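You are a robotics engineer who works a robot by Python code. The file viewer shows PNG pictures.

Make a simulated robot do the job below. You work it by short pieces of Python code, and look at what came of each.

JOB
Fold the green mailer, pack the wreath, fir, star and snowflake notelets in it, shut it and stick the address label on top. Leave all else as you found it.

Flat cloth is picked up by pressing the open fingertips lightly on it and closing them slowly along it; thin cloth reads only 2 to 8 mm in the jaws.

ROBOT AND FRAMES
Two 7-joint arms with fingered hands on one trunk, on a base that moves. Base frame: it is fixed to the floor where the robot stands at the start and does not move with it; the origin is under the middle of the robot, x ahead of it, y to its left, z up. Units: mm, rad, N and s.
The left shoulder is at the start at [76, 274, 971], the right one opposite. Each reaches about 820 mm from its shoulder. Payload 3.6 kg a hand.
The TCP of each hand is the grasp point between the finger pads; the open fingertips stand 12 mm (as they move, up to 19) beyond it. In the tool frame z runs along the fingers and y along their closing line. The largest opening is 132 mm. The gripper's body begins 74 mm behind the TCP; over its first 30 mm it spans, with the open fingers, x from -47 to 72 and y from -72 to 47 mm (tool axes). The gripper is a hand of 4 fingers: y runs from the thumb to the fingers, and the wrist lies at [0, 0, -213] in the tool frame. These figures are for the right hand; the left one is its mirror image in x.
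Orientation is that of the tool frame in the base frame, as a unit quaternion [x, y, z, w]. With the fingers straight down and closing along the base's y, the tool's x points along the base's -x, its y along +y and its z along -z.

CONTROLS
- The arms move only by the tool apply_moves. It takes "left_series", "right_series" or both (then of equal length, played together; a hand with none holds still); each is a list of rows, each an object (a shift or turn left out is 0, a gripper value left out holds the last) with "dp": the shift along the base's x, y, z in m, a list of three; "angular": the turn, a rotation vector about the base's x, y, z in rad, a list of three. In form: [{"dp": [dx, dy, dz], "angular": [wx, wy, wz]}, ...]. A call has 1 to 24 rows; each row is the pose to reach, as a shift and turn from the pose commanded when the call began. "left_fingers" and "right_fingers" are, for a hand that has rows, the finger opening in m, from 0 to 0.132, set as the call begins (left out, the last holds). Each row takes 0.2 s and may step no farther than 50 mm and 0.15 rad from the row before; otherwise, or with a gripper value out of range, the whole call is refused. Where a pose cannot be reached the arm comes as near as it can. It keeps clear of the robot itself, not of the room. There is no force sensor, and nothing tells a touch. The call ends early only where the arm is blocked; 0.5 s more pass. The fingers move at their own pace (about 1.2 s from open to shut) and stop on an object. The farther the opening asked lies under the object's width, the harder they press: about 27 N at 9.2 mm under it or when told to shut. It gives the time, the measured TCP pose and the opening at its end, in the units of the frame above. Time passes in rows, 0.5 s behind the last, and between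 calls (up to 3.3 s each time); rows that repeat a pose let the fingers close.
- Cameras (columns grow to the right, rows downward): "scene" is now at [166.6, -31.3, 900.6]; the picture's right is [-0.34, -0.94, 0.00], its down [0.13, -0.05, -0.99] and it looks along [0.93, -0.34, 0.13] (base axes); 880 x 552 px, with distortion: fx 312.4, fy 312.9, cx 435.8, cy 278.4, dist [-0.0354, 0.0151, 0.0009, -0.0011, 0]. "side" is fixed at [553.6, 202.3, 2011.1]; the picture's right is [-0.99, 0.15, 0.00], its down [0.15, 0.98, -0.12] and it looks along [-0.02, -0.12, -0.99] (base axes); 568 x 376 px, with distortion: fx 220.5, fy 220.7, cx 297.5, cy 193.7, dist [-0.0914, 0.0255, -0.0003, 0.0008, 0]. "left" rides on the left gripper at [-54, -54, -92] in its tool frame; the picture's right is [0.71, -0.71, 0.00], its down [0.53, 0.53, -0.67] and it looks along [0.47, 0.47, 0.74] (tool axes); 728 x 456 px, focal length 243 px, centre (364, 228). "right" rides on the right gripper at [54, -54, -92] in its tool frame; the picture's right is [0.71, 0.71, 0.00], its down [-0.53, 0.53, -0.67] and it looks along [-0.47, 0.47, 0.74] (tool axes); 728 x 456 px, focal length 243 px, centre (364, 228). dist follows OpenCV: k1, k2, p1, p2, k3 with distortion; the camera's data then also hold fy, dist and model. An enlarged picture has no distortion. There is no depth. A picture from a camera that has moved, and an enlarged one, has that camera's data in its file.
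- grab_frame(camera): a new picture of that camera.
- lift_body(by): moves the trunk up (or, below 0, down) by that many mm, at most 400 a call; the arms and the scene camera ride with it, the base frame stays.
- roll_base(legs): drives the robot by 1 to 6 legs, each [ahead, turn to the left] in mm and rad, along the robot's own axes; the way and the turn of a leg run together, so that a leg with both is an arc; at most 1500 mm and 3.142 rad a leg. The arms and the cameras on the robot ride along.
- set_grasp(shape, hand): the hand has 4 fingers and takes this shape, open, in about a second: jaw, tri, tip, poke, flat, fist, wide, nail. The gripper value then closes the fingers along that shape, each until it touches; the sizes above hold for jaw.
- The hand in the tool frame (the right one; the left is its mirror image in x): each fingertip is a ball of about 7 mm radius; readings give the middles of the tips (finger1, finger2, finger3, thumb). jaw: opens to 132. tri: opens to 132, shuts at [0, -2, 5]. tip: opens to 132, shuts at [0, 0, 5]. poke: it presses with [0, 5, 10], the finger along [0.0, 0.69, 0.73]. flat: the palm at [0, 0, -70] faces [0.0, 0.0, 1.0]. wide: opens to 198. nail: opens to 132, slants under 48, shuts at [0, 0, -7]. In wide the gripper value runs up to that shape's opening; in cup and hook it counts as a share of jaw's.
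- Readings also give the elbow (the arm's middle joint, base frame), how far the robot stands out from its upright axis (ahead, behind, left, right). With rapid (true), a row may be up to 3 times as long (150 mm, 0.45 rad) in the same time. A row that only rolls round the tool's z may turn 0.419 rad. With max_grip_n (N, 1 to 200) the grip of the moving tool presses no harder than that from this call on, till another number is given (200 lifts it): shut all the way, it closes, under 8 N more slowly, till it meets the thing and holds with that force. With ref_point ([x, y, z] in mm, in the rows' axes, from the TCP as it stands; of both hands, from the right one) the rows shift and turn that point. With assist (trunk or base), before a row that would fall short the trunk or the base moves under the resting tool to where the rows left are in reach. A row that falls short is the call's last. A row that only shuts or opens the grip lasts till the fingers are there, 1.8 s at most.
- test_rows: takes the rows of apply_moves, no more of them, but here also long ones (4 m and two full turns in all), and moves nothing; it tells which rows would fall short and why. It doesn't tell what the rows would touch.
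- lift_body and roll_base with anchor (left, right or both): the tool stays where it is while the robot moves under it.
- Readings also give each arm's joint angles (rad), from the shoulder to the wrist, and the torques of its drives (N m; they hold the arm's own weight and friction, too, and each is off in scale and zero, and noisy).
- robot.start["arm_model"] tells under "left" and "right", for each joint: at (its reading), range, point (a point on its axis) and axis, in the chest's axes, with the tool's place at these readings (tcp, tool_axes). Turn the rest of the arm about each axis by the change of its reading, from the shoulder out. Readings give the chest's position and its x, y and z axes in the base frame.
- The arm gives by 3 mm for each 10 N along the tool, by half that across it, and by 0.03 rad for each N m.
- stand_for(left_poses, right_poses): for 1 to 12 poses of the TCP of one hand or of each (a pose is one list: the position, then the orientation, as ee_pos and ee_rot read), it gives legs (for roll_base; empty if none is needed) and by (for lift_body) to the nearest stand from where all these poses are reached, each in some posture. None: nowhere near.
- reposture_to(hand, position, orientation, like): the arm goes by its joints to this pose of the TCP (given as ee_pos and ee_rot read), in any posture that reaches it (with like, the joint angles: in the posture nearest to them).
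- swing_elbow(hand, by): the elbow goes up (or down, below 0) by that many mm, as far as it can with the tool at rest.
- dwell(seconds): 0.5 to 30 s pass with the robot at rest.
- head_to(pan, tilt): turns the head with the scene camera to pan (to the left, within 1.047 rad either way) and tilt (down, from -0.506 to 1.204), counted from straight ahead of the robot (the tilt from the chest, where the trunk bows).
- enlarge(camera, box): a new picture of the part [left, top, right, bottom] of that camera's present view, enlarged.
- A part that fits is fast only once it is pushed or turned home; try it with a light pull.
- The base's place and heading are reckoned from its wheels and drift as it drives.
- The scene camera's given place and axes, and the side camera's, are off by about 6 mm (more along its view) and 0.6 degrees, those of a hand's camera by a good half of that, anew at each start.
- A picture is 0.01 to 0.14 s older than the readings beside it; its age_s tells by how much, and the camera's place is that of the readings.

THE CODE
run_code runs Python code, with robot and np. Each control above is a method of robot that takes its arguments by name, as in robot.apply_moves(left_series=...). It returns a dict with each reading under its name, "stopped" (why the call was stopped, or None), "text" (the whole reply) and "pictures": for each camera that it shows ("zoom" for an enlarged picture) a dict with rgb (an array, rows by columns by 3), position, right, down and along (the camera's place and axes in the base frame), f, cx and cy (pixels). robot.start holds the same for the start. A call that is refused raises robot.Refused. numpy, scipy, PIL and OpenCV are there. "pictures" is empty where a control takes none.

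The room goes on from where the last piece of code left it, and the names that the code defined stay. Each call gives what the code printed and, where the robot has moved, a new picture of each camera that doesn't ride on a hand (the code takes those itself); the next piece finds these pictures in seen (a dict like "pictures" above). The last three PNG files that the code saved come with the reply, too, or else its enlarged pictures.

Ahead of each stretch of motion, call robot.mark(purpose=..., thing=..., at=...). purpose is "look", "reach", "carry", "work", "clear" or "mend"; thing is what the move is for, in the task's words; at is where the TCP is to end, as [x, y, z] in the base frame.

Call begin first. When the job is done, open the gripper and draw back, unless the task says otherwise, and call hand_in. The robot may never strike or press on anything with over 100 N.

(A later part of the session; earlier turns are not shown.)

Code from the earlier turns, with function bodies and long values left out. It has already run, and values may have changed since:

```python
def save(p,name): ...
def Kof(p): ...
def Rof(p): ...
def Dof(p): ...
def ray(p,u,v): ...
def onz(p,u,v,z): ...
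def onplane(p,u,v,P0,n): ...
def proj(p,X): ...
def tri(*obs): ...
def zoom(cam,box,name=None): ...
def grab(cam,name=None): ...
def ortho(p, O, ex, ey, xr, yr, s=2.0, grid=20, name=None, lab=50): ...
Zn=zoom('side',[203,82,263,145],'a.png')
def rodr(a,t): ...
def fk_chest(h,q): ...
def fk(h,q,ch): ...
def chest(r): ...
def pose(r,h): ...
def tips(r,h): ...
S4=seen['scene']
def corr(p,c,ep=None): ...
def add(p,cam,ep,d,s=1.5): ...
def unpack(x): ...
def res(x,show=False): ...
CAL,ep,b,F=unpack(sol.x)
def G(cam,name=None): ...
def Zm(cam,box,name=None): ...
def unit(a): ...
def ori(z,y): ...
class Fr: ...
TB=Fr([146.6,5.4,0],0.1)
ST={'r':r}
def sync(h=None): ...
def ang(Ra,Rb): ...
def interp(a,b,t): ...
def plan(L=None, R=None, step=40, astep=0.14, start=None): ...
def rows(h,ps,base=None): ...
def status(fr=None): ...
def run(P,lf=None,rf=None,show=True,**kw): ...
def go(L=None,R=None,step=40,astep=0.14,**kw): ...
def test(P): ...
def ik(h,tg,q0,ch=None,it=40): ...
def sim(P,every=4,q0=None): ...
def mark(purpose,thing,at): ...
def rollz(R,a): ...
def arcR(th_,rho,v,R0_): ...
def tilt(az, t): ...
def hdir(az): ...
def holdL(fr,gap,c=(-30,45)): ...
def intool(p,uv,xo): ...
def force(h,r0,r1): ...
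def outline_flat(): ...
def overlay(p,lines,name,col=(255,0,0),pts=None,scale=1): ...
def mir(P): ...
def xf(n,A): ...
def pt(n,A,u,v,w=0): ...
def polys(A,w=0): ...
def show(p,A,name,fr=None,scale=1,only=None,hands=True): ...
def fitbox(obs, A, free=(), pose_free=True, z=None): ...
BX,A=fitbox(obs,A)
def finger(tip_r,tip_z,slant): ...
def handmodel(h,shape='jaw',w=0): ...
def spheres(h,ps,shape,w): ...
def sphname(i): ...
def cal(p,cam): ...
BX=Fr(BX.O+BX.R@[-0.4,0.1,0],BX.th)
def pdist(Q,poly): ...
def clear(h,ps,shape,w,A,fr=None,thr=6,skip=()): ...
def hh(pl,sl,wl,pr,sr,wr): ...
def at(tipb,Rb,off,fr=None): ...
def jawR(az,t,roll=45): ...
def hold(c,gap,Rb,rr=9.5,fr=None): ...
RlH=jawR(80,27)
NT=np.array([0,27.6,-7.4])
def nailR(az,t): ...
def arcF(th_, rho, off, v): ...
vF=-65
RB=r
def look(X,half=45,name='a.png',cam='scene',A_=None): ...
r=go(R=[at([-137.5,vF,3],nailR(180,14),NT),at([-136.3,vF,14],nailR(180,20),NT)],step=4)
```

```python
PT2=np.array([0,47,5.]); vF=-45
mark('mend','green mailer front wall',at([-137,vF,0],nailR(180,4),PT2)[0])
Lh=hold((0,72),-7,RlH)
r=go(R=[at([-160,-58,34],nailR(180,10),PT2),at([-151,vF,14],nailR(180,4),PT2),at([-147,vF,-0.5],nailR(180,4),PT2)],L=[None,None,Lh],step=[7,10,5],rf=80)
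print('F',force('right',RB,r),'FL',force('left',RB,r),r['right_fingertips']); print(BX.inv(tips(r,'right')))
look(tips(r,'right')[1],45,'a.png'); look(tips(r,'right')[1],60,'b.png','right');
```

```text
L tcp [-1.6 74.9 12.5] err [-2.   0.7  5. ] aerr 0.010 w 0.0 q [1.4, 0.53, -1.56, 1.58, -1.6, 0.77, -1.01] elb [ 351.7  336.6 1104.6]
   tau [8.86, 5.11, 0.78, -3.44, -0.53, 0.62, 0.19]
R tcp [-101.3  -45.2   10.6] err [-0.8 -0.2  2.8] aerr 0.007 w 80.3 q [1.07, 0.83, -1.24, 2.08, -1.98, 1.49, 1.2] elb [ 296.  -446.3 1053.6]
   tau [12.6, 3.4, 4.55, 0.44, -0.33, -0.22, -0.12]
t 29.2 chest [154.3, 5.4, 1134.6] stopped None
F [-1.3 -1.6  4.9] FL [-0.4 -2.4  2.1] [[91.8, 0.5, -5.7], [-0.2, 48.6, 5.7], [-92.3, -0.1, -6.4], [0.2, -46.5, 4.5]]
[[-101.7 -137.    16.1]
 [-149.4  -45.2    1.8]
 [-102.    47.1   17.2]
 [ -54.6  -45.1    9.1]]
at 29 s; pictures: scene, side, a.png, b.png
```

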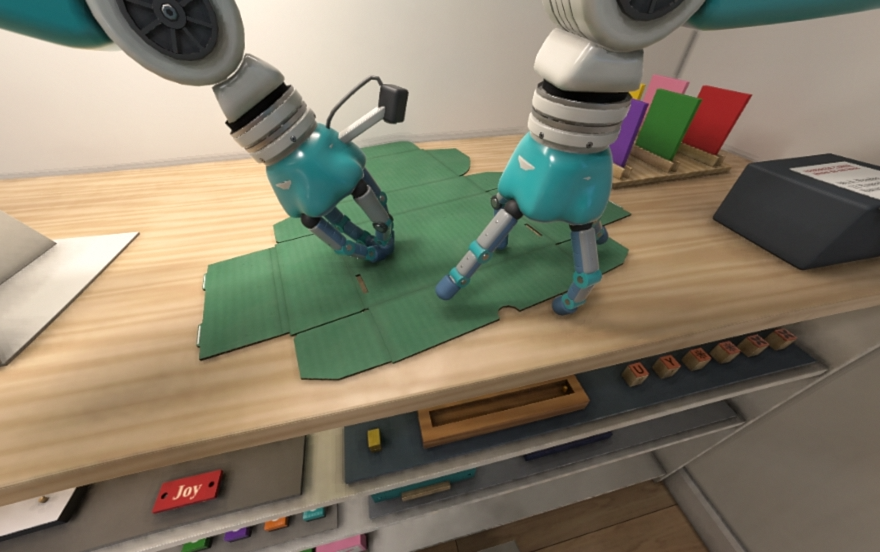

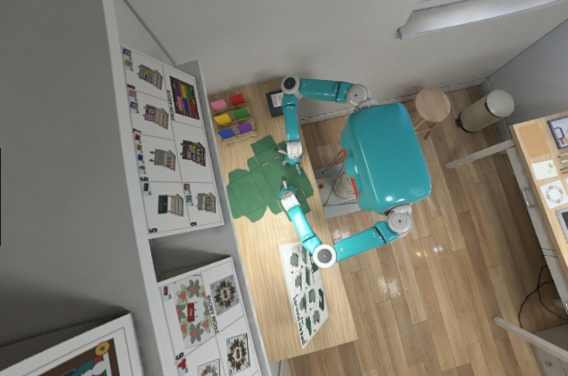

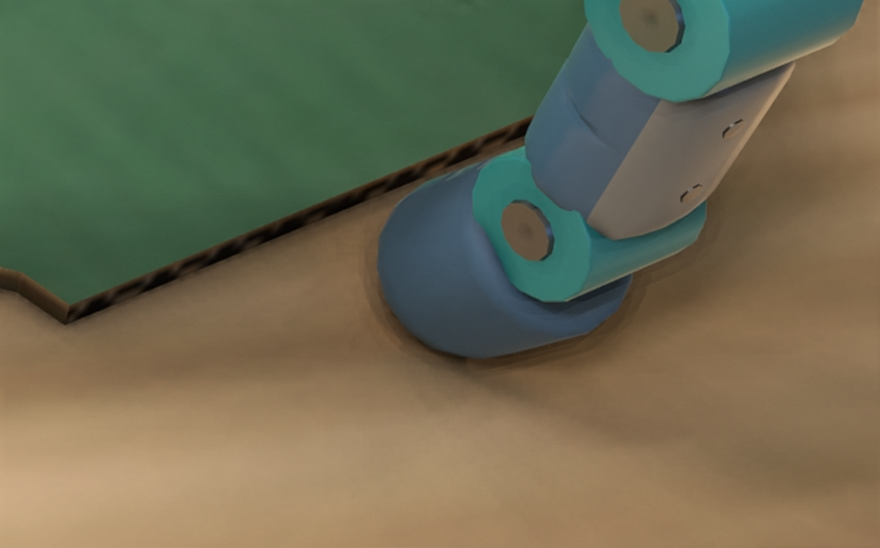

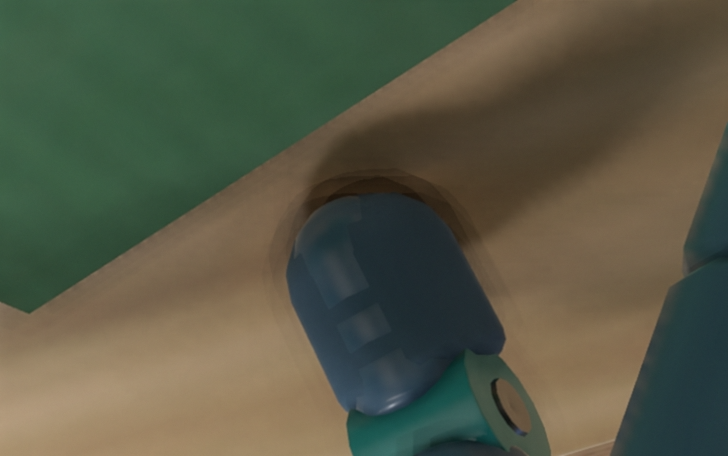

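```python
mark('work','green mailer front wall',at([-135,vF,12],nailR(180,14),PT2)[0])
r=go(R=[at([-135.5,vF,0.2],nailR(180,4),PT2)],L=[hold((0,72),-9,RlH)],step=4)
print('F',force('right',RB,r),'FL',force('left',RB,r),r['right_fingertips']); print(BX.inv(tips(r,'right')))
look(tips(r,'right')[1],45,'a.png'); look(tips(r,'right')[1],60,'b.png','right');
```

```text
L tcp [-1.6 74.9 12.4] err [-2.   0.7  6.9] aerr 0.011 w 0.0 q [1.41, 0.53, -1.58, 1.58, -1.59, 0.75, -1.01] elb [ 352.7  333.8 1107.4]
   tau [7.97, 4.89, 0.52, -3.47, -0.5, 0.62, 0.16]
R tcp [-93.  -44.4  11.3] err [-4.   0.6  2.8] aerr 0.011 w 81.8 q [1.08, 0.82, -1.24, 2.03, -1.97, 1.49, 1.18] elb [ 301.7 -438.8 1056. ]
   tau [13.96, 4.3, 5.58, 0.12, -1.11, -0.2, -0.07]
t 30.3 chest [153.9, 5.4, 1135.1] stopped None
F [-4.1 -0.3  3. ] FL [-0.4 -1.7  3.9] [[91.8, 0.5, -5.7], [0.2, 48.7, 4.9], [-92.3, -0.1, -6.4], [0.2, -46.5, 4.5]]
[[ -93.5 -136.2   17. ]
 [-141.3  -44.8    3.5]
 [ -93.6   47.9   17.7]
 [ -46.3  -44.5    9.5]]
at 30 s; pictures: scene, side, a.png, b.png
```

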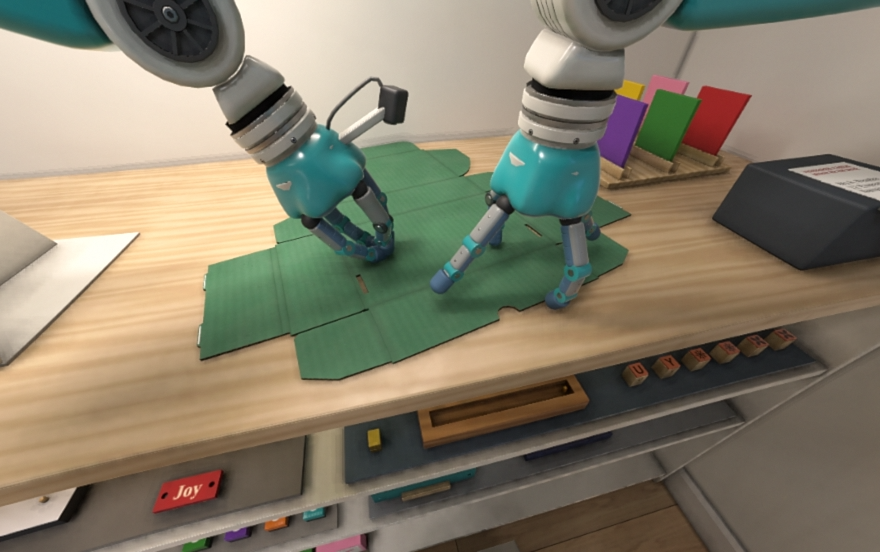

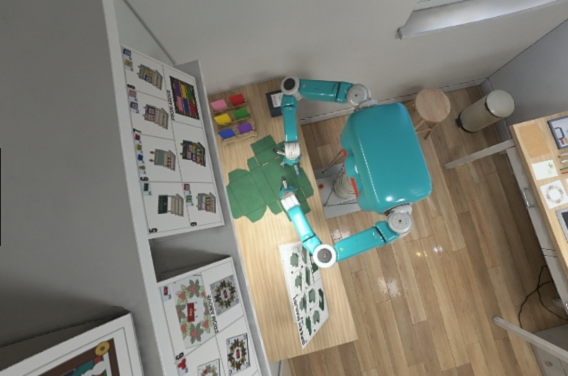

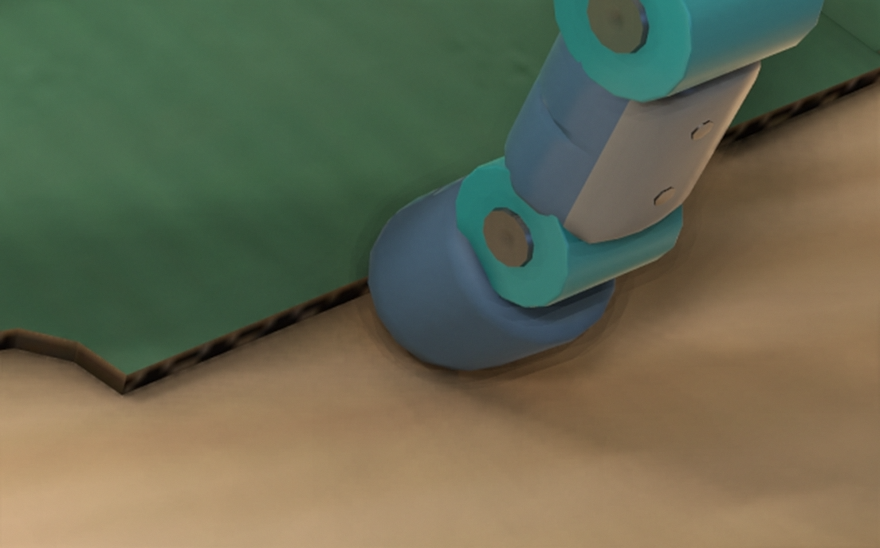

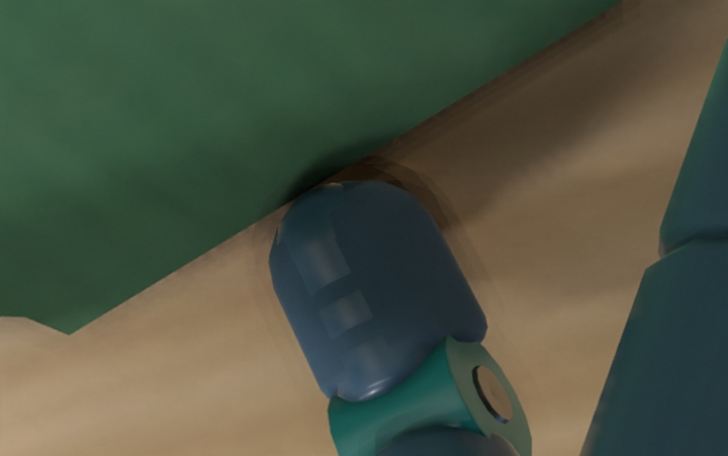

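```python
r=go(R=[at([-133.5,vF,0.5],nailR(180,12),PT2),at([-133.3,vF,4],nailR(180,20),PT2),at([-132.8,vF,11],nailR(180,26),PT2)],step=3,astep=0.07)
print('F',force('right',RB,r),'FL',force('left',RB,r),r['right_fingertips']); print(BX.inv(tips(r,'right')))
look(tips(r,'right')[1],70,'a.png'); look(tips(r,'right')[1],60,'b.png','right');
```

```text
L tcp [ 0.2 73.6 12.9] err [-0.2 -0.7  7.4] aerr 0.012 w 0.0 q [1.41, 0.53, -1.58, 1.58, -1.59, 0.75, -1.01] elb [ 352.7  333.8 1107.4]
   tau [7.7, 4.46, 0.24, -2.9, -0.38, 0.77, 0.21]
R tcp [-94.7 -45.6  37.8] err [-1.9 -0.6  1.7] aerr 0.005 w 79.5 q [1.0, 0.91, -1.26, 2.34, -2.43, 1.47, 1.4] elb [ 278.3 -471.6 1051.1]
   tau [12.8, 3.86, 5.52, 1.23, -0.46, 0.0, -0.09]
t 33.0 chest [154.7, 5.4, 1135.0] stopped None
F [-1.1 -1.   1.9] FL [ 0.8 -2.3  3.9] [[91.9, 0.2, -4.9], [0.2, 46.2, 5.7], [-90.9, 0.0, -5.6], [0.2, -46.5, 4.5]]
[[ -96.7 -137.6   41.8]
 [-133.6  -45.9   12.4]
 [ -97.4   45.2   43.2]
 [ -50.9  -45.8   54.2]]
at 33 s; pictures: scene, side, a.png, b.png
```

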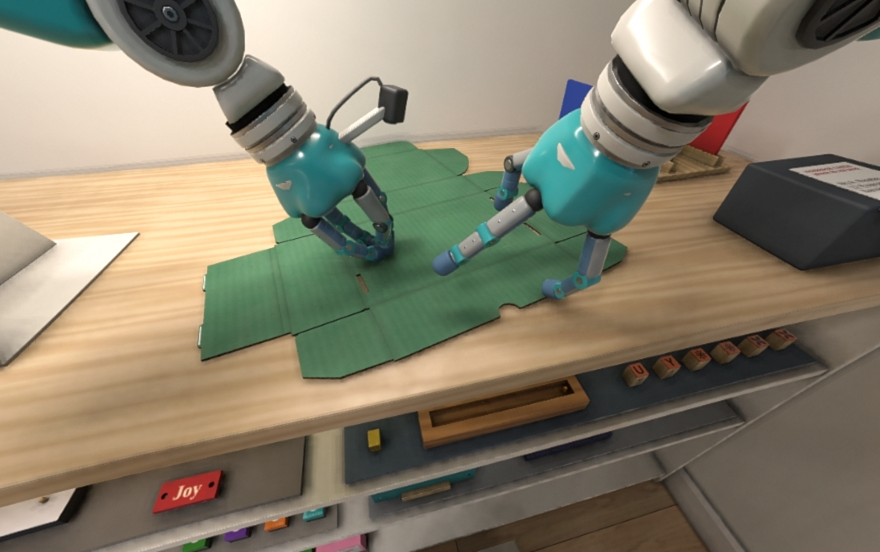

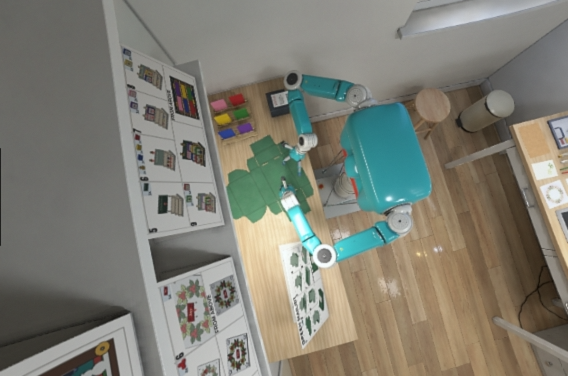

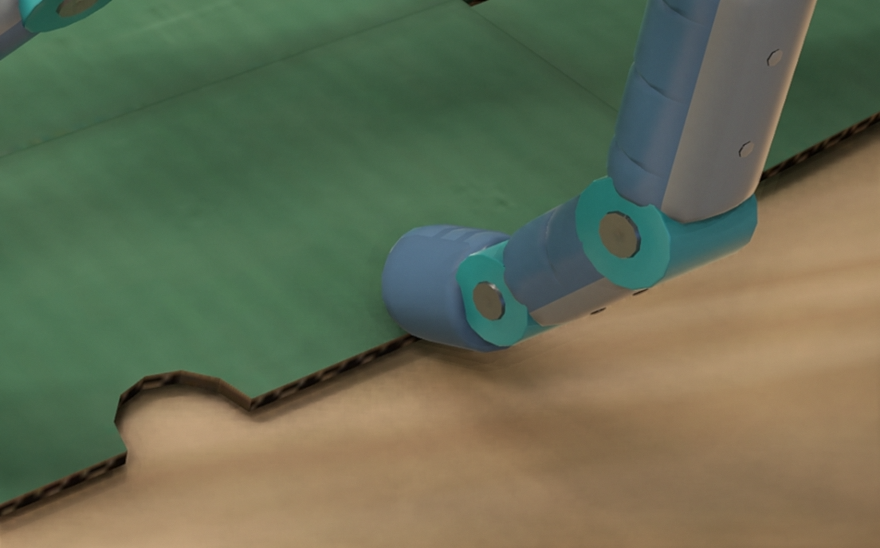

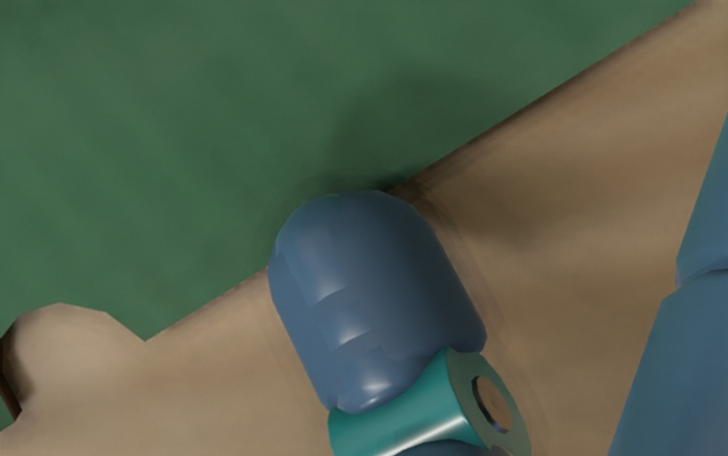

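```python
RlV=jawR(90,0.01)
mid=at([70,-185,70],nailR(180,5),[0,0,0])
P=plan(L=[hold((0,74),14,RlH),hold((88,194),22,RlV)],R=[at([-125,-52,36],nailR(180,22),PT2),mid],step=[14,35])
sim(P,100)
mark('reach','green mailer',mid[0])
r=run(P)
r=robot.set_grasp(shape='poke',hand='right'); ST['r']=r; status(); print(r['right_fingertips'],r['right_width'])
Zp=look(pose(r,'right')[0]+[0,0,35],90,'a.png'); G('right','b.png'); look(pose(r,'right')[0],35,'c.png','side');
```

```text
l 0 tcp [447.1 -20.3 821. ] e 0.1 [1.42, 0.53, -1.57, 1.58, -1.57, 0.77, -1.02] elb [ 351.8  333.5 1108.9] wr [ 441.3   76.3 1010.7]
l 7 tcp [504.9 115.5 838. ] e 0.0 [1.57, 0.59, -1.68, 1.4, -1.45, 1.18, -1.04] elb [ 354.   338.2 1158.3] wr [ 504.8  115.7 1050.9]
r 0 tcp [ 389.8 -161.1  851.2] e 0.0 [1.03, 0.92, -1.23, 2.31, -2.34, 1.47, 1.37] elb [ 280.2 -469.3 1058.8] wr [ 305.5 -181.2 1045.7]
r 7 tcp [ 575.1 -257.4  874. ] e 0.0 [1.26, 0.82, -1.17, 1.3, -1.73, 1.43, 0.48] elb [ 320.4 -427.3 1107.6] wr [ 556.9 -261.7 1086.1]
L tcp [ 86.9 193.5  35.2] err [-1.1 -0.5  1.2] aerr 0.000 w 0.0 q [1.56, 0.6, -1.67, 1.43, -1.46, 1.18, -1.02] elb [ 357.4  341.6 1160. ]
   tau [12.67, 5.47, 4.2, -3.38, -0.19, -0.08, 0.25]
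R tcp [  70.5 -184.2   72. ] err [0.5 0.8 2. ] aerr 0.004 w 79.8 q [1.25, 0.83, -1.15, 1.31, -1.74, 1.44, 0.48] elb [ 321.6 -427.  1109.6]
   tau [19.25, 5.56, 6.73, 0.16, -0.16, 0.0, -0.06]
t 35.6 chest [156.4, 5.3, 1137.8] stopped None
L tcp [ 86.7 193.4  34.9] err [-1.3 -0.6  0.9] aerr 0.000 w 0.0 q [1.56, 0.6, -1.67, 1.43, -1.46, 1.18, -1.02] elb [ 357.4  341.6 1160. ]
   tau [12.97, 5.93, 4.36, -3.12, -0.06, 0.0, 0.19]
R tcp [  70.5 -184.2   72. ] err [0.5 0.8 2. ] aerr 0.004 w 0.0 q [1.25, 0.83, -1.15, 1.31, -1.74, 1.44, 0.48] elb [ 321.6 -427.  1109.6]
   tau [19.3, 5.29, 7.0, 0.17, -0.1, -0.01, -0.13]
t 37.2 chest [156.5, 5.3, 1137.8] stopped None
[[17.5, -0.2, -25.8], [-0.3, 18.5, -25.6], [-17.0, -0.3, -26.3], [0.3, 2.1, 4.9]] 0.0
at 37 s; pictures: scene, side, a.png, b.png, c.png
```

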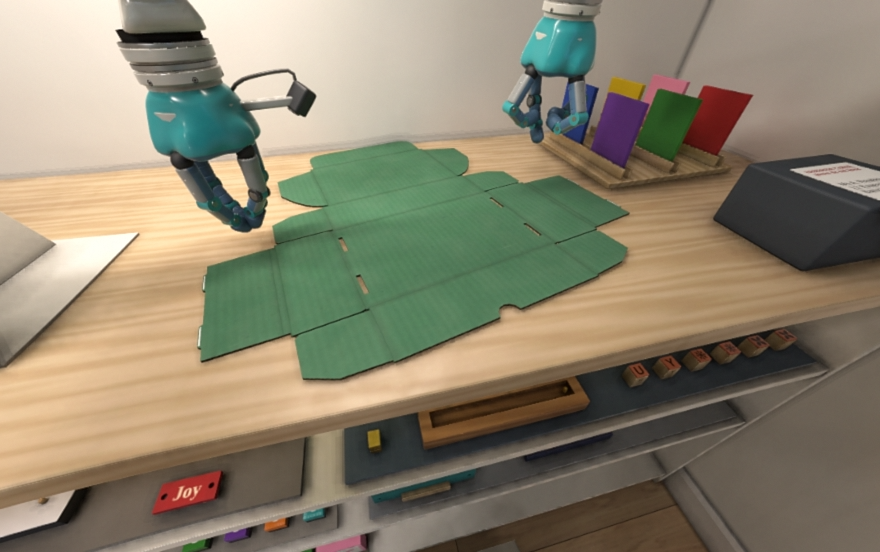

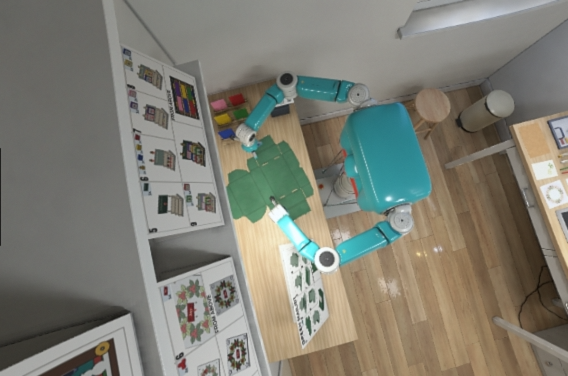

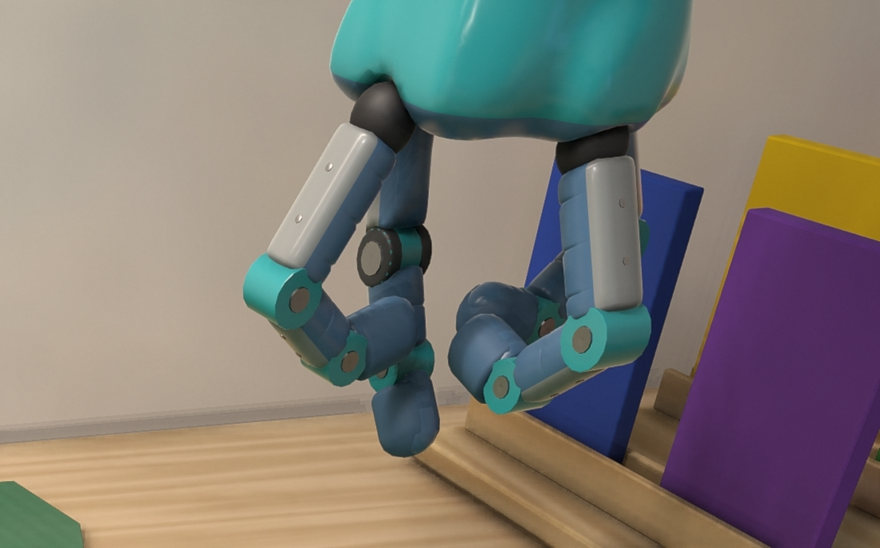

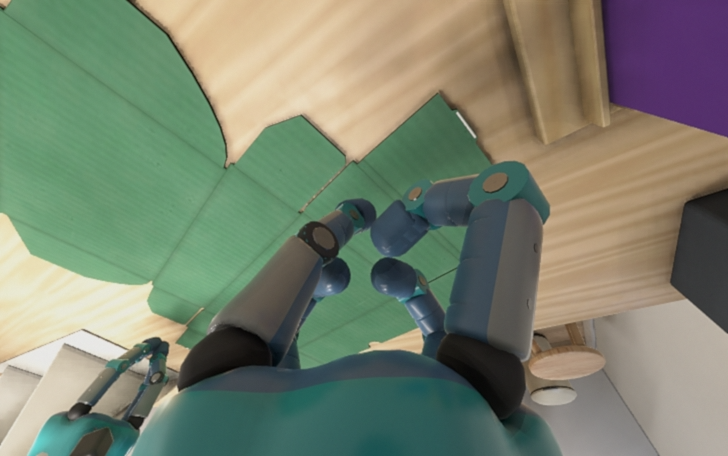

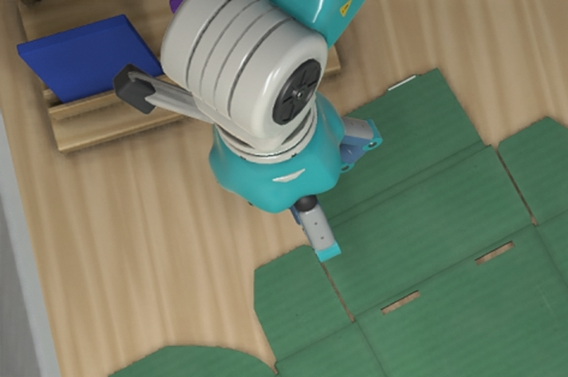

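```python
Zn_c=cal(Zn,'side')
N1=Zm('scene',[540,60,770,200],'a.png')
Ca=Zm('scene',[440,160,660,320],'b.png'); Cb=Zm('scene',[180,215,420,395],'c.png')
```

```text
at 37 s; pictures: a.png, b.png, c.png
```

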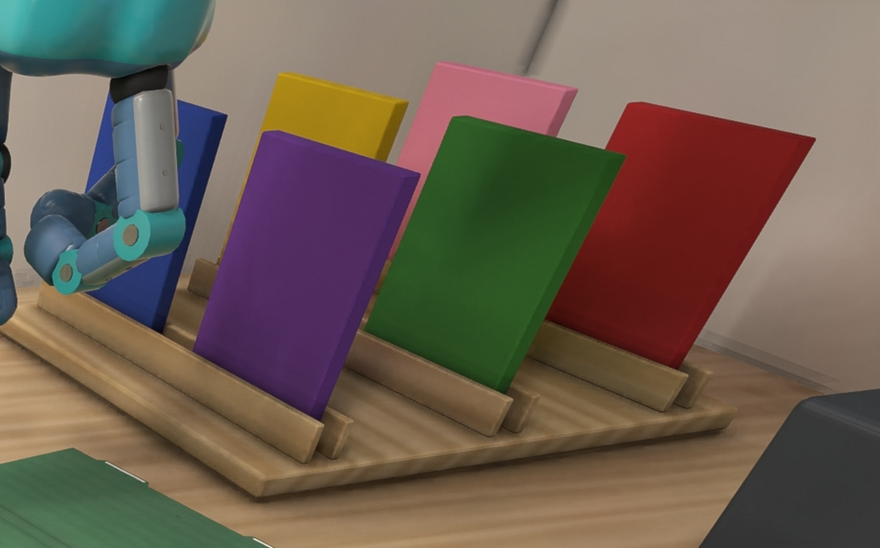

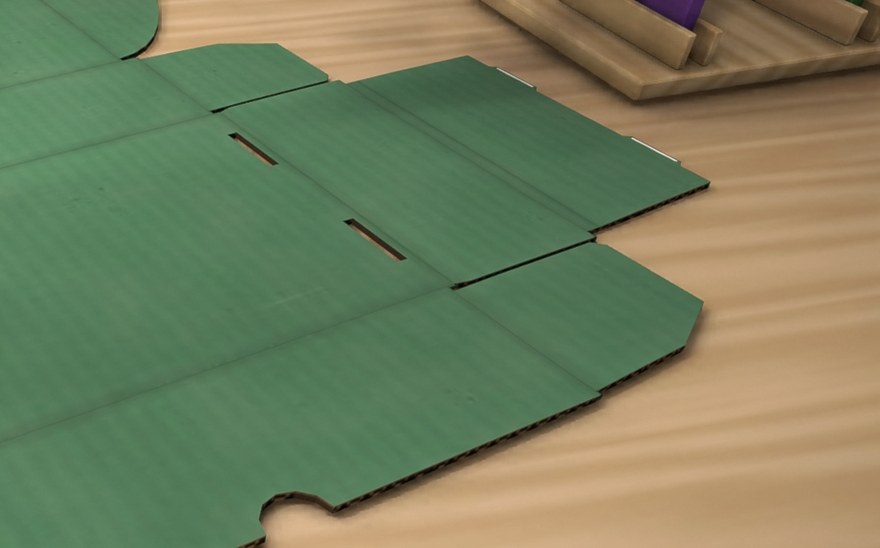

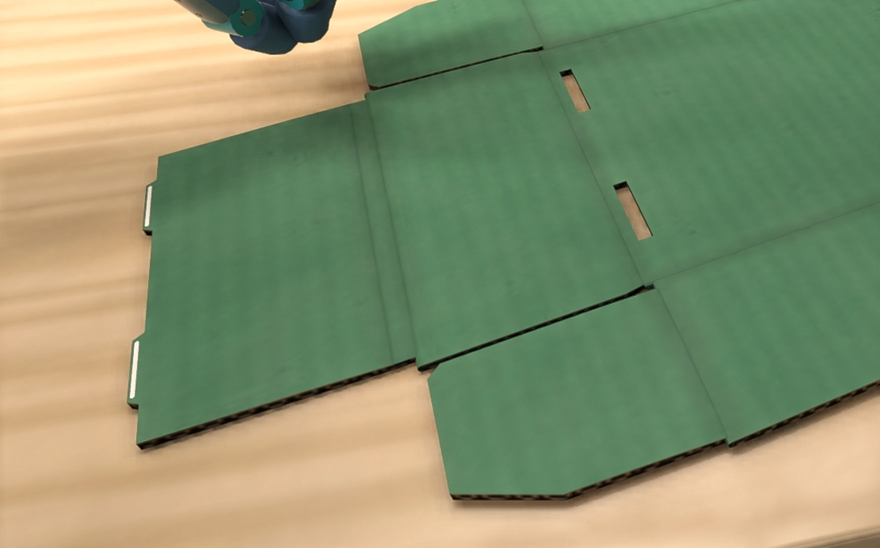

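```python
REF={'pos':np.array(S4['position']),'R':Rof(S4)}
def cal(p,cam):
    if cam=='scene' and REF and np.linalg.norm(np.array(p['position'])-REF['pos'])<5 and ang(Rof(p),REF['R'])<0.015:
        p=dict(p); p['position']=REF['pos']; p['right'],p['down'],p['along']=REF['R']
    q=corr(p,CAL[cam]); q['position']=q['position']-[0,0,0.8]; return q
Ca=Zm('scene',[440,160,660,320]); Cb=Zm('scene',[180,215,420,395]); N1=Zm('scene',[540,60,770,200]); Zn_c=cal(Zn,'side')
obs=[(Ca,(710,183),'iR',(-65,-247.4,0)),(Ca,(467,56),'iR',(65,-247.4,0)),(Ca,(703,302),'eFR',(-117.9,-176.7,0)),(Ca,(601,395),'F',(-136,-110,0)),(Cb,(137,443),'iL',(-65,247.4,0)),(Cb,(160,156),'iL',(65,247.4,0)),(Cb,(450,494),'eFL',(-117.9,176.7,0)),(Cb,(728,442),'F',(-136,110,0))]
BX,A=fitbox(obs,A); print(TB.inv(BX.O),np.degrees(BX.th-0.1))
NL={}
for n,a,b_ in [('purple_f',(407,177),(388,254)),('purple_b',(262,134),(311,276)),('green_f',(613,156),(360,168)),('green_b',(452,118),(287,189)),('red_f',(803,139),(336,82)),('red_b',(627,104),(262,102)),('yellow_f',(396,102),(250,199)),('yellow_b',(277,74),(179,219)),('pink_f',(566,89),(231,112)),('pink_b',(437,64),(155,132)),('blue_f',(216,115),(280,287))]:
    X,e=tri((N1,*a),(Zn_c,*b_)); NL[n]=X; print(n,TB.inv(X),e)
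_hm=handmodel
def handmodel(h,shape='jaw',w=0):
    if shape!='poke': return _hm(h,shape,w)
    S_=[]
    def chain(B,Pp,D,T): return np.vstack([np.linspace(B,Pp,6)[:-1],np.linspace(Pp,D,4)[:-1],np.linspace(D,T,4)])
    rad=np.r_[[10]*5,[9]*3,[8,8,8,7.5]]
    for (dx,dy),P in zip([(1,0),(0,1),(-1,0),(0,-1)],[chain((35,-87),(57,-40),(36,-20),(18,-26))]*3+[chain((35,-87),(24,-36),(11,-9),(-2,5))]):
        S_+=[(dx*a,dy*a,z,q) for (a,z),q in zip(P,rad)]
    M=_hm('right','jaw',0); M[:48]=S_
    if h=='left': M[:,0]*=-1
    return M
PK=np.array([0,2.1,4.9]); JC=np.array([0,0,5.])
B1=Fr(TB(386,-78,804),0.1)
Rp=nailR(180,5)
def dragpose(fr,z=0,back=0): return at([68+11+back,176.7+13,3.2+z],RlV,JC,fr),at([68+6+back,-176.7-8.5,1.5+z],Rp,PK,fr)
a1,a0,a2=dragpose(BX,12,8),dragpose(BX,0,5),dragpose(B1)
P=plan(L=[a1[0],a0[0]],R=[a1[1],a0[1]],step=[25,6]); sim(P,100)
P2=plan(L=[a2[0]],R=[a2[1]],step=12,start={'left':a0[0],'right':a0[1]}); sim(P2,100)
C,rad=spheres('right',a0[1],'poke',0); C=TB.inv(C); i=(C[:,1]-rad).argmin(); print(sphname(i),C[i],rad[i],C[52])
```

```text
res [ 0.1 -1.1  0.7 -0.6 -0.1  0.2  0.   0.4 -0.8 -1.  -1.1 -0.2  0.2 -0.3  1.   0.6] shift [ 1.7 -1.   0. ] dth 1.00 deg {}
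[466.1 -94.1 804. ] 14.382172848085863
purple_f [ 547.6 -389.   911.5] [0.0, 0.0]
purple_b [ 621.8 -385.4  910.9] [0.4, 0.4]
green_f [ 553.9 -478.1  911.8] [0.9, 0.9]
green_b [ 625.3 -473.8  911.6] [0.1, 0.1]
red_f [ 557.6 -566.6  912.2] [0.5, 0.5]
red_b [ 630.3 -563.6  911.7] [0.4, 0.4]
yellow_f [ 660.2 -474.2  911. ] [1.4, 1.4]
yellow_b [ 729.5 -468.8  911.6] [0.8, 0.8]
pink_f [ 660.2 -560.9  912.4] [0.0, 0.0]
pink_b [ 734.1 -559.1  911.3] [0.4, 0.4]
blue_f [ 651.  -382.5  912.1] [0.8, 0.8]
l 0 tcp [504.3 114.1 833.4] e 0.1 [1.55, 0.59, -1.68, 1.41, -1.47, 1.17, -1.02] elb [ 355.8  337.9 1154.8] wr [ 504.1  114.3 1046.3]
l 5 tcp [500.3 110.5 812.2] e 0.0 [1.52, 0.56, -1.69, 1.39, -1.49, 1.14, -1.0] elb [ 356.5  332.8 1142.4] wr [ 500.2  110.6 1025.1]
r 0 tcp [ 581.1 -255.8  856.9] e 0.0 [1.24, 0.79, -1.17, 1.25, -1.76, 1.4, 0.46] elb [ 323.8 -420.7 1098.3] wr [ 563.  -260.2 1068.9]
r 5 tcp [ 590.2 -253.5  810.6] e 0.0 [1.19, 0.71, -1.19, 1.12, -1.79, 1.32, 0.39] elb [ 327.  -402.9 1075.2] wr [ 572.2 -258.1 1022.7]
l 0 tcp [497.1 110.6 812.2] e 0.0 [1.52, 0.57, -1.69, 1.41, -1.5, 1.14, -1.01] elb [ 356.2  334.4 1143.1] wr [ 497.   110.8 1025.1]
l 10 tcp [465.  111.7 812.2] e 0.0 [1.53, 0.61, -1.71, 1.57, -1.55, 1.12, -1.11] elb [ 353.5  348.2 1149.8] wr [ 464.9  111.9 1025.1]
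r 0 tcp [ 578.5 -254.4  810.6] e 0.1 [1.18, 0.74, -1.19, 1.2, -1.8, 1.33, 0.46] elb [ 321.7 -414.1 1075.1] wr [ 560.3 -258.6 1022.7]
r 10 tcp [ 461.7 -263.2  810.6] e 0.1 [1.03, 1.0, -1.19, 1.82, -1.9, 1.36, 1.03] elb [ 270.5 -489.2 1077.8] wr [ 443.  -263.2 1022.8]
cam [ 654.8 -298.9  913.4] 20.0 [ 654.8 -298.9  913.4]
at 37 s; pictures: 138_zoom.png, 139_zoom.png, 140_zoom.png
```

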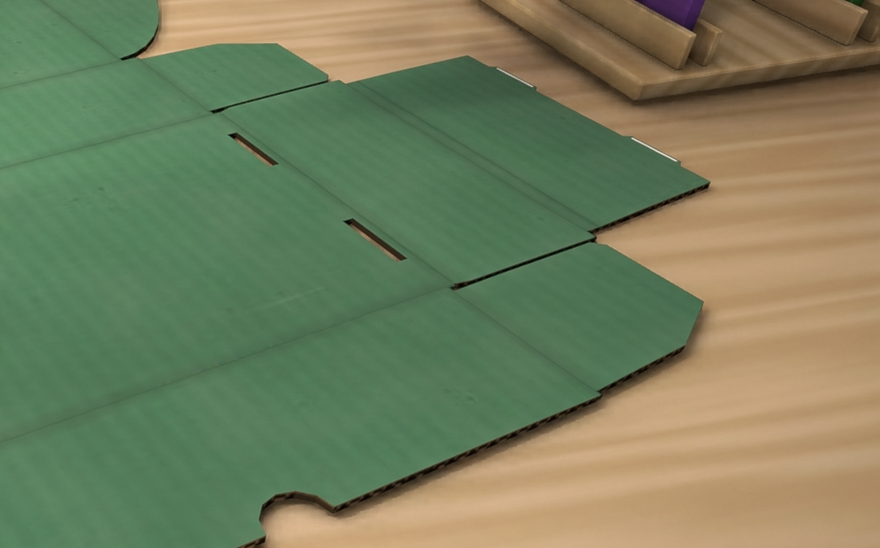

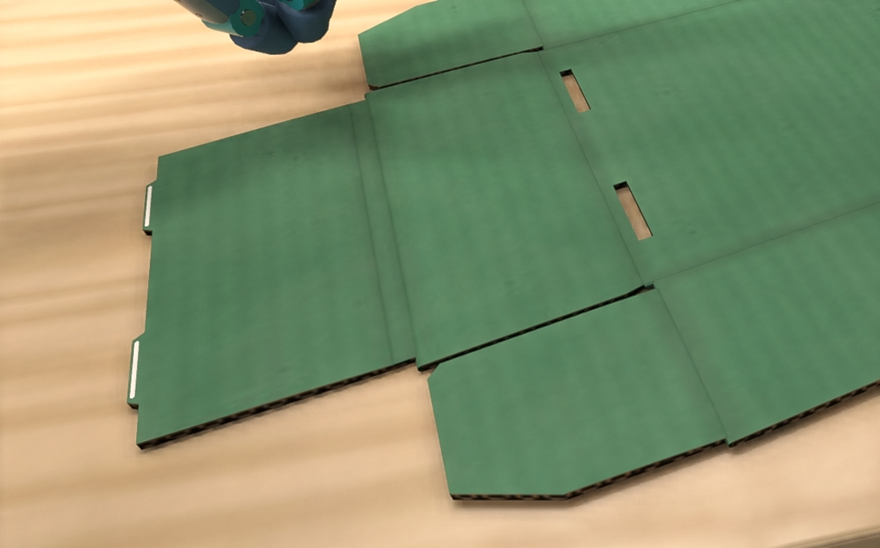

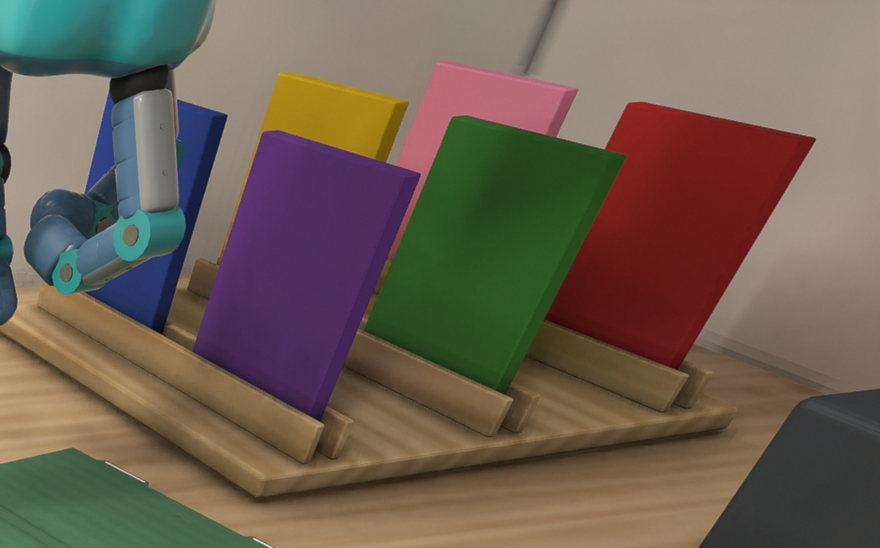

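```python
def dragpose(fr,z=0,back=0): return at([68+11+back,176.7+13.5,2.0+z],RlV,JC,fr),at([68+6+back,-176.7-9,0.3+z],Rp,PK,fr)
a1,a0,a2=dragpose(BX,12,8),dragpose(BX,0,5),dragpose(B1)
RD=ST['r']
mark('reach','green mailer',a0[1][0])
r=go(L=[a1[0],a0[0]],R=[a1[1],a0[1]],step=[25,6])
print('F',force('right',RD,r),'FL',force('left',RD,r)); print(BX.inv(tips(r,'right'))[3],BX.inv(tips(r,'left')))
look(tips(r,'right')[3],40,'a.png'); look(tips(r,'left')[3],45,'b.png');
```

```text
L tcp [ 82.7 191.    9.9] err [-1.3  0.8  2.9] aerr 0.002 w 0.0 q [1.52, 0.57, -1.69, 1.4, -1.49, 1.15, -0.99] elb [ 355.   335.6 1142.8]
   tau [11.35, 3.85, 3.4, -2.89, 0.13, -0.34, 0.21]
R tcp [  82.2 -186.5    7.2] err [ 1.6 -0.8  1.8] aerr 0.005 w 0.0 q [1.2, 0.72, -1.19, 1.13, -1.78, 1.33, 0.39] elb [ 329.1 -402.6 1076.8]
   tau [16.07, 4.68, 4.17, 0.4, 0.23, 0.24, -0.1]
t 38.9 chest [156.4, 4.7, 1138.2] stopped None
F [ 1.5 -0.4  5.8] FL [0.6 2.1 4.9]
[  83.1 -186.2    2.4] [[ 86.6 185.9   6.1]
 [ 86.4 194.9   6.6]
 [ 78.5 195.5   4. ]
 [ 79.2 188.3   4.3]]
at 39 s; pictures: scene, side, a.png, b.png
```

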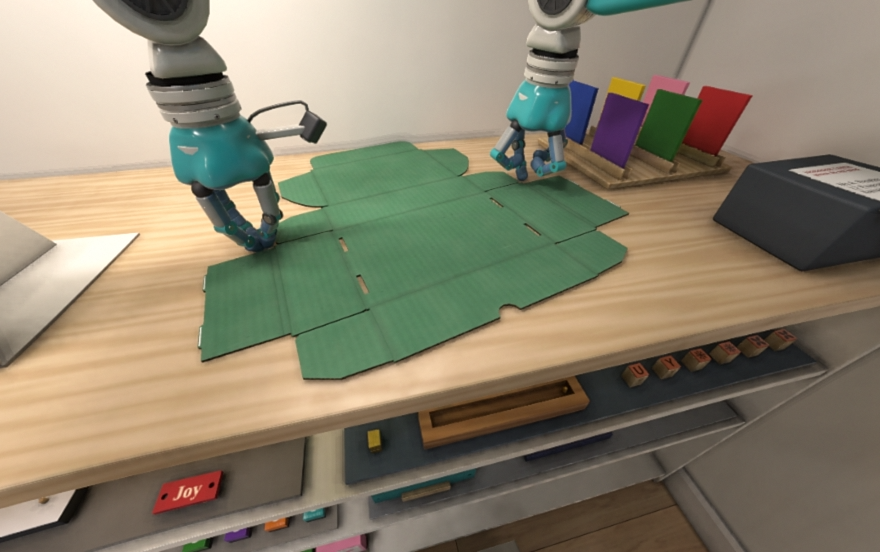

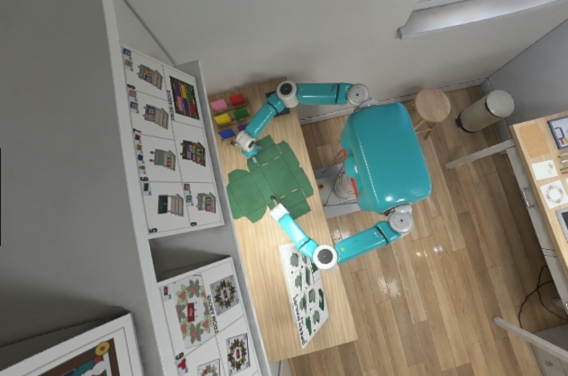

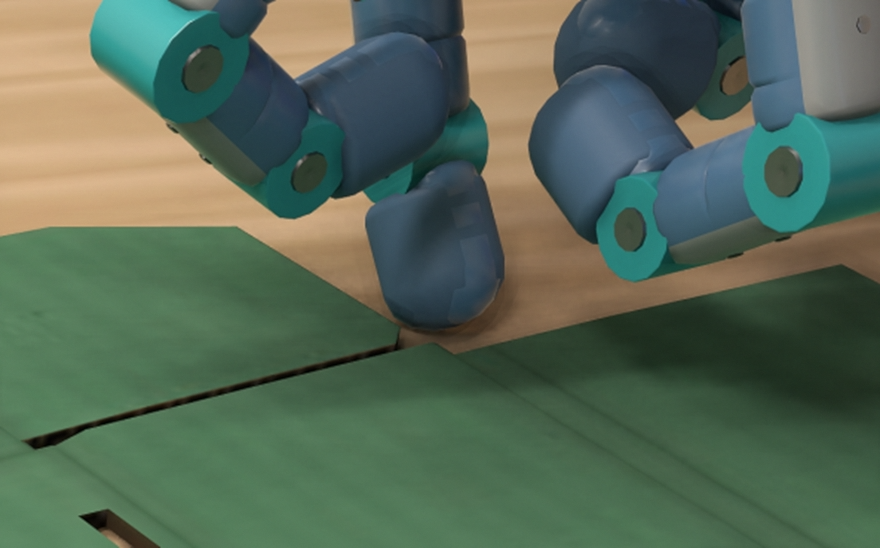

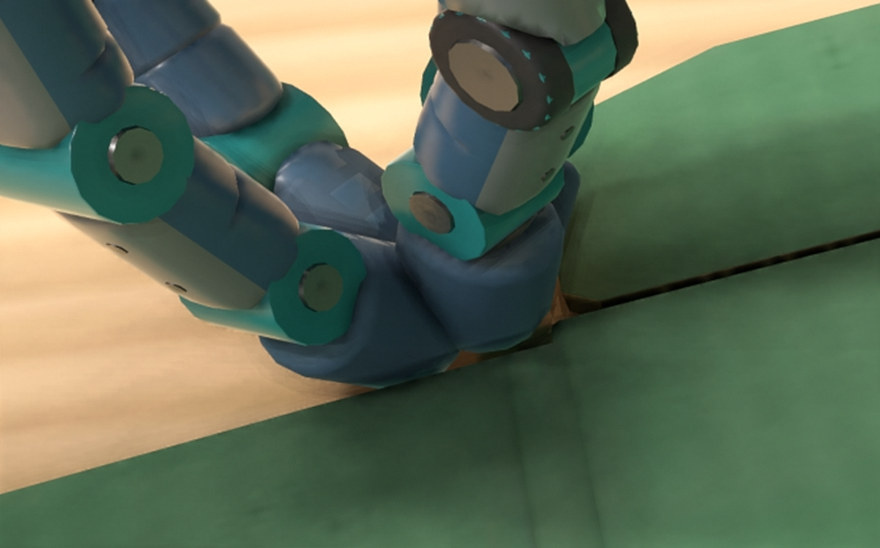

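```python
aS=dragpose(BX,1.0,-1)
eL=dragpose(B1,0.5)[0]; eR=at([68+6,-176.7-9,0.5],nailR(235,0.01),PK,B1)
mark('carry','green mailer',eR[0])
r=go(L=[aS[0],eL],R=[aS[1],eR],step=[6,12])
S=G('scene'); show(S,A,'a.png',fr=B1,scale=1.4)
```

```text
L tcp [ 49.4 200.5   9.4] err [-0.8  0.3  1.9] aerr 0.008 w 0.0 q [1.53, 0.62, -1.7, 1.58, -1.56, 1.12, -1.11] elb [ 352.   351.4 1151.2]
   tau [10.58, 5.28, 2.52, -1.97, 0.13, 0.16, 0.2]
R tcp [ -44.2 -161.1    7.6] err [2.3 0.3 2.2] aerr 0.008 w 0.0 q [1.1, 0.99, -1.25, 1.74, -1.79, 1.37, 0.02] elb [ 284.6 -481.  1089.7]
   tau [11.95, 4.45, 3.36, 0.37, 0.72, 0.37, -0.16]
t 42.0 chest [156.7, 4.7, 1138.1] stopped None
at 42 s; pictures: scene, side, a.png
```

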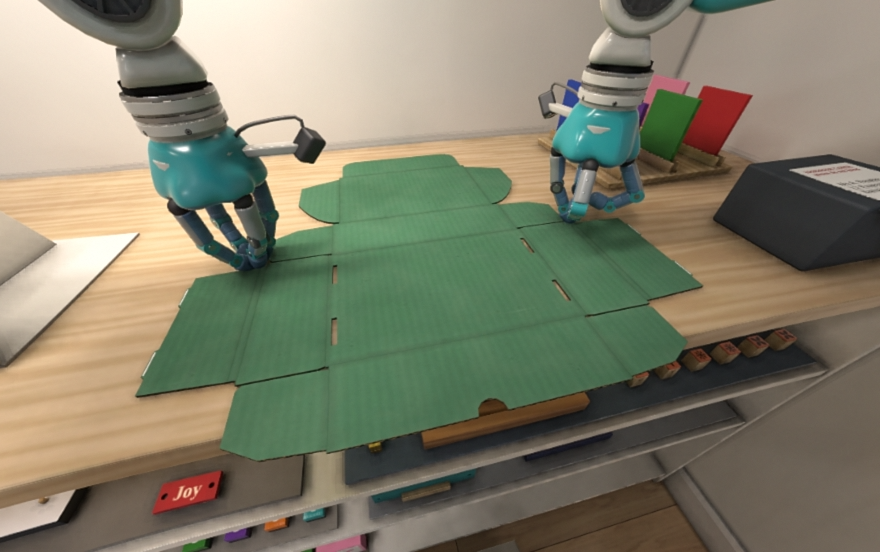

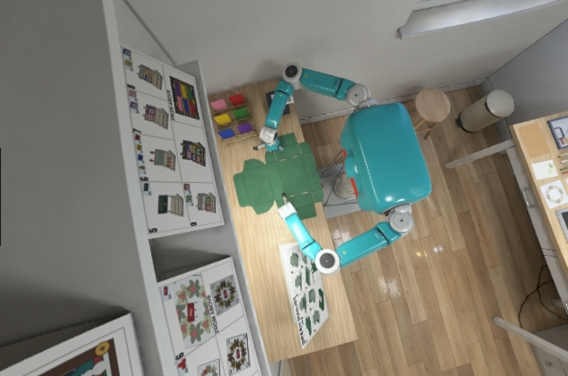

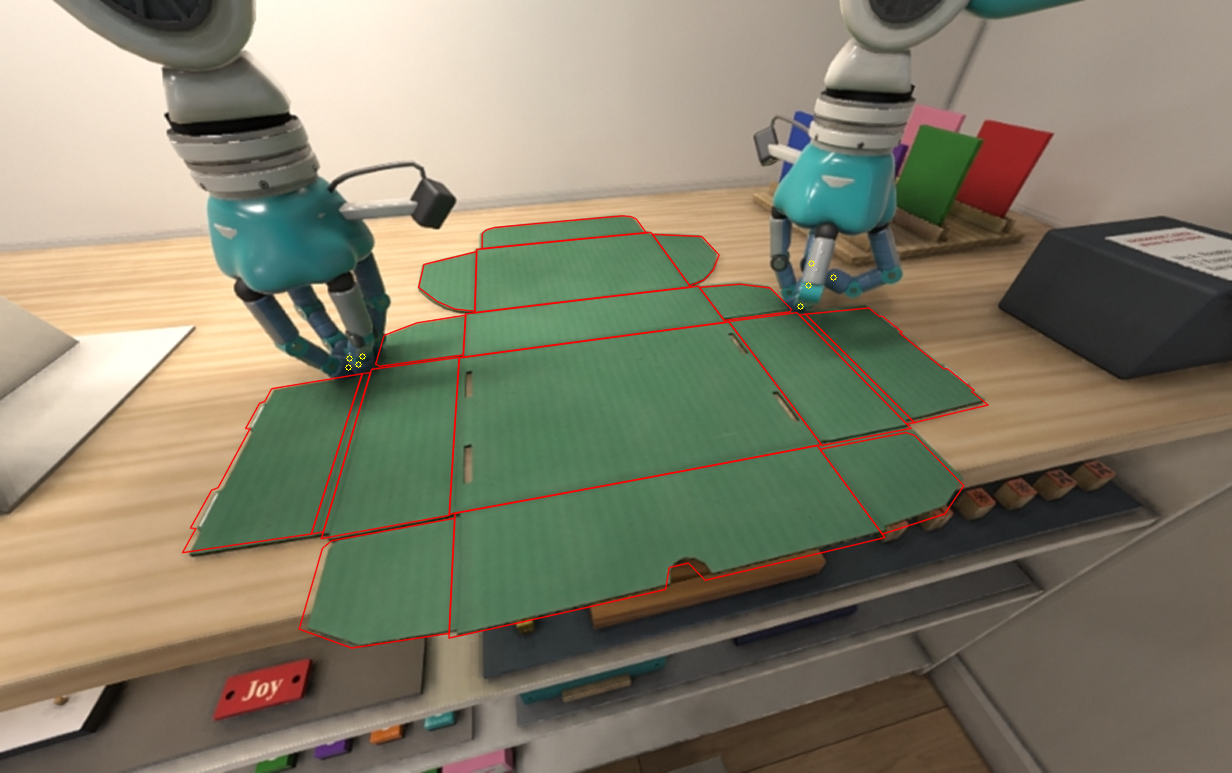

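```python
Ca=Zm('scene',[480,220,740,420],'a.png'); Cb=Zm('scene',[120,270,400,475],'b.png')
```

```text
at 42 s; pictures: a.png, b.png
```

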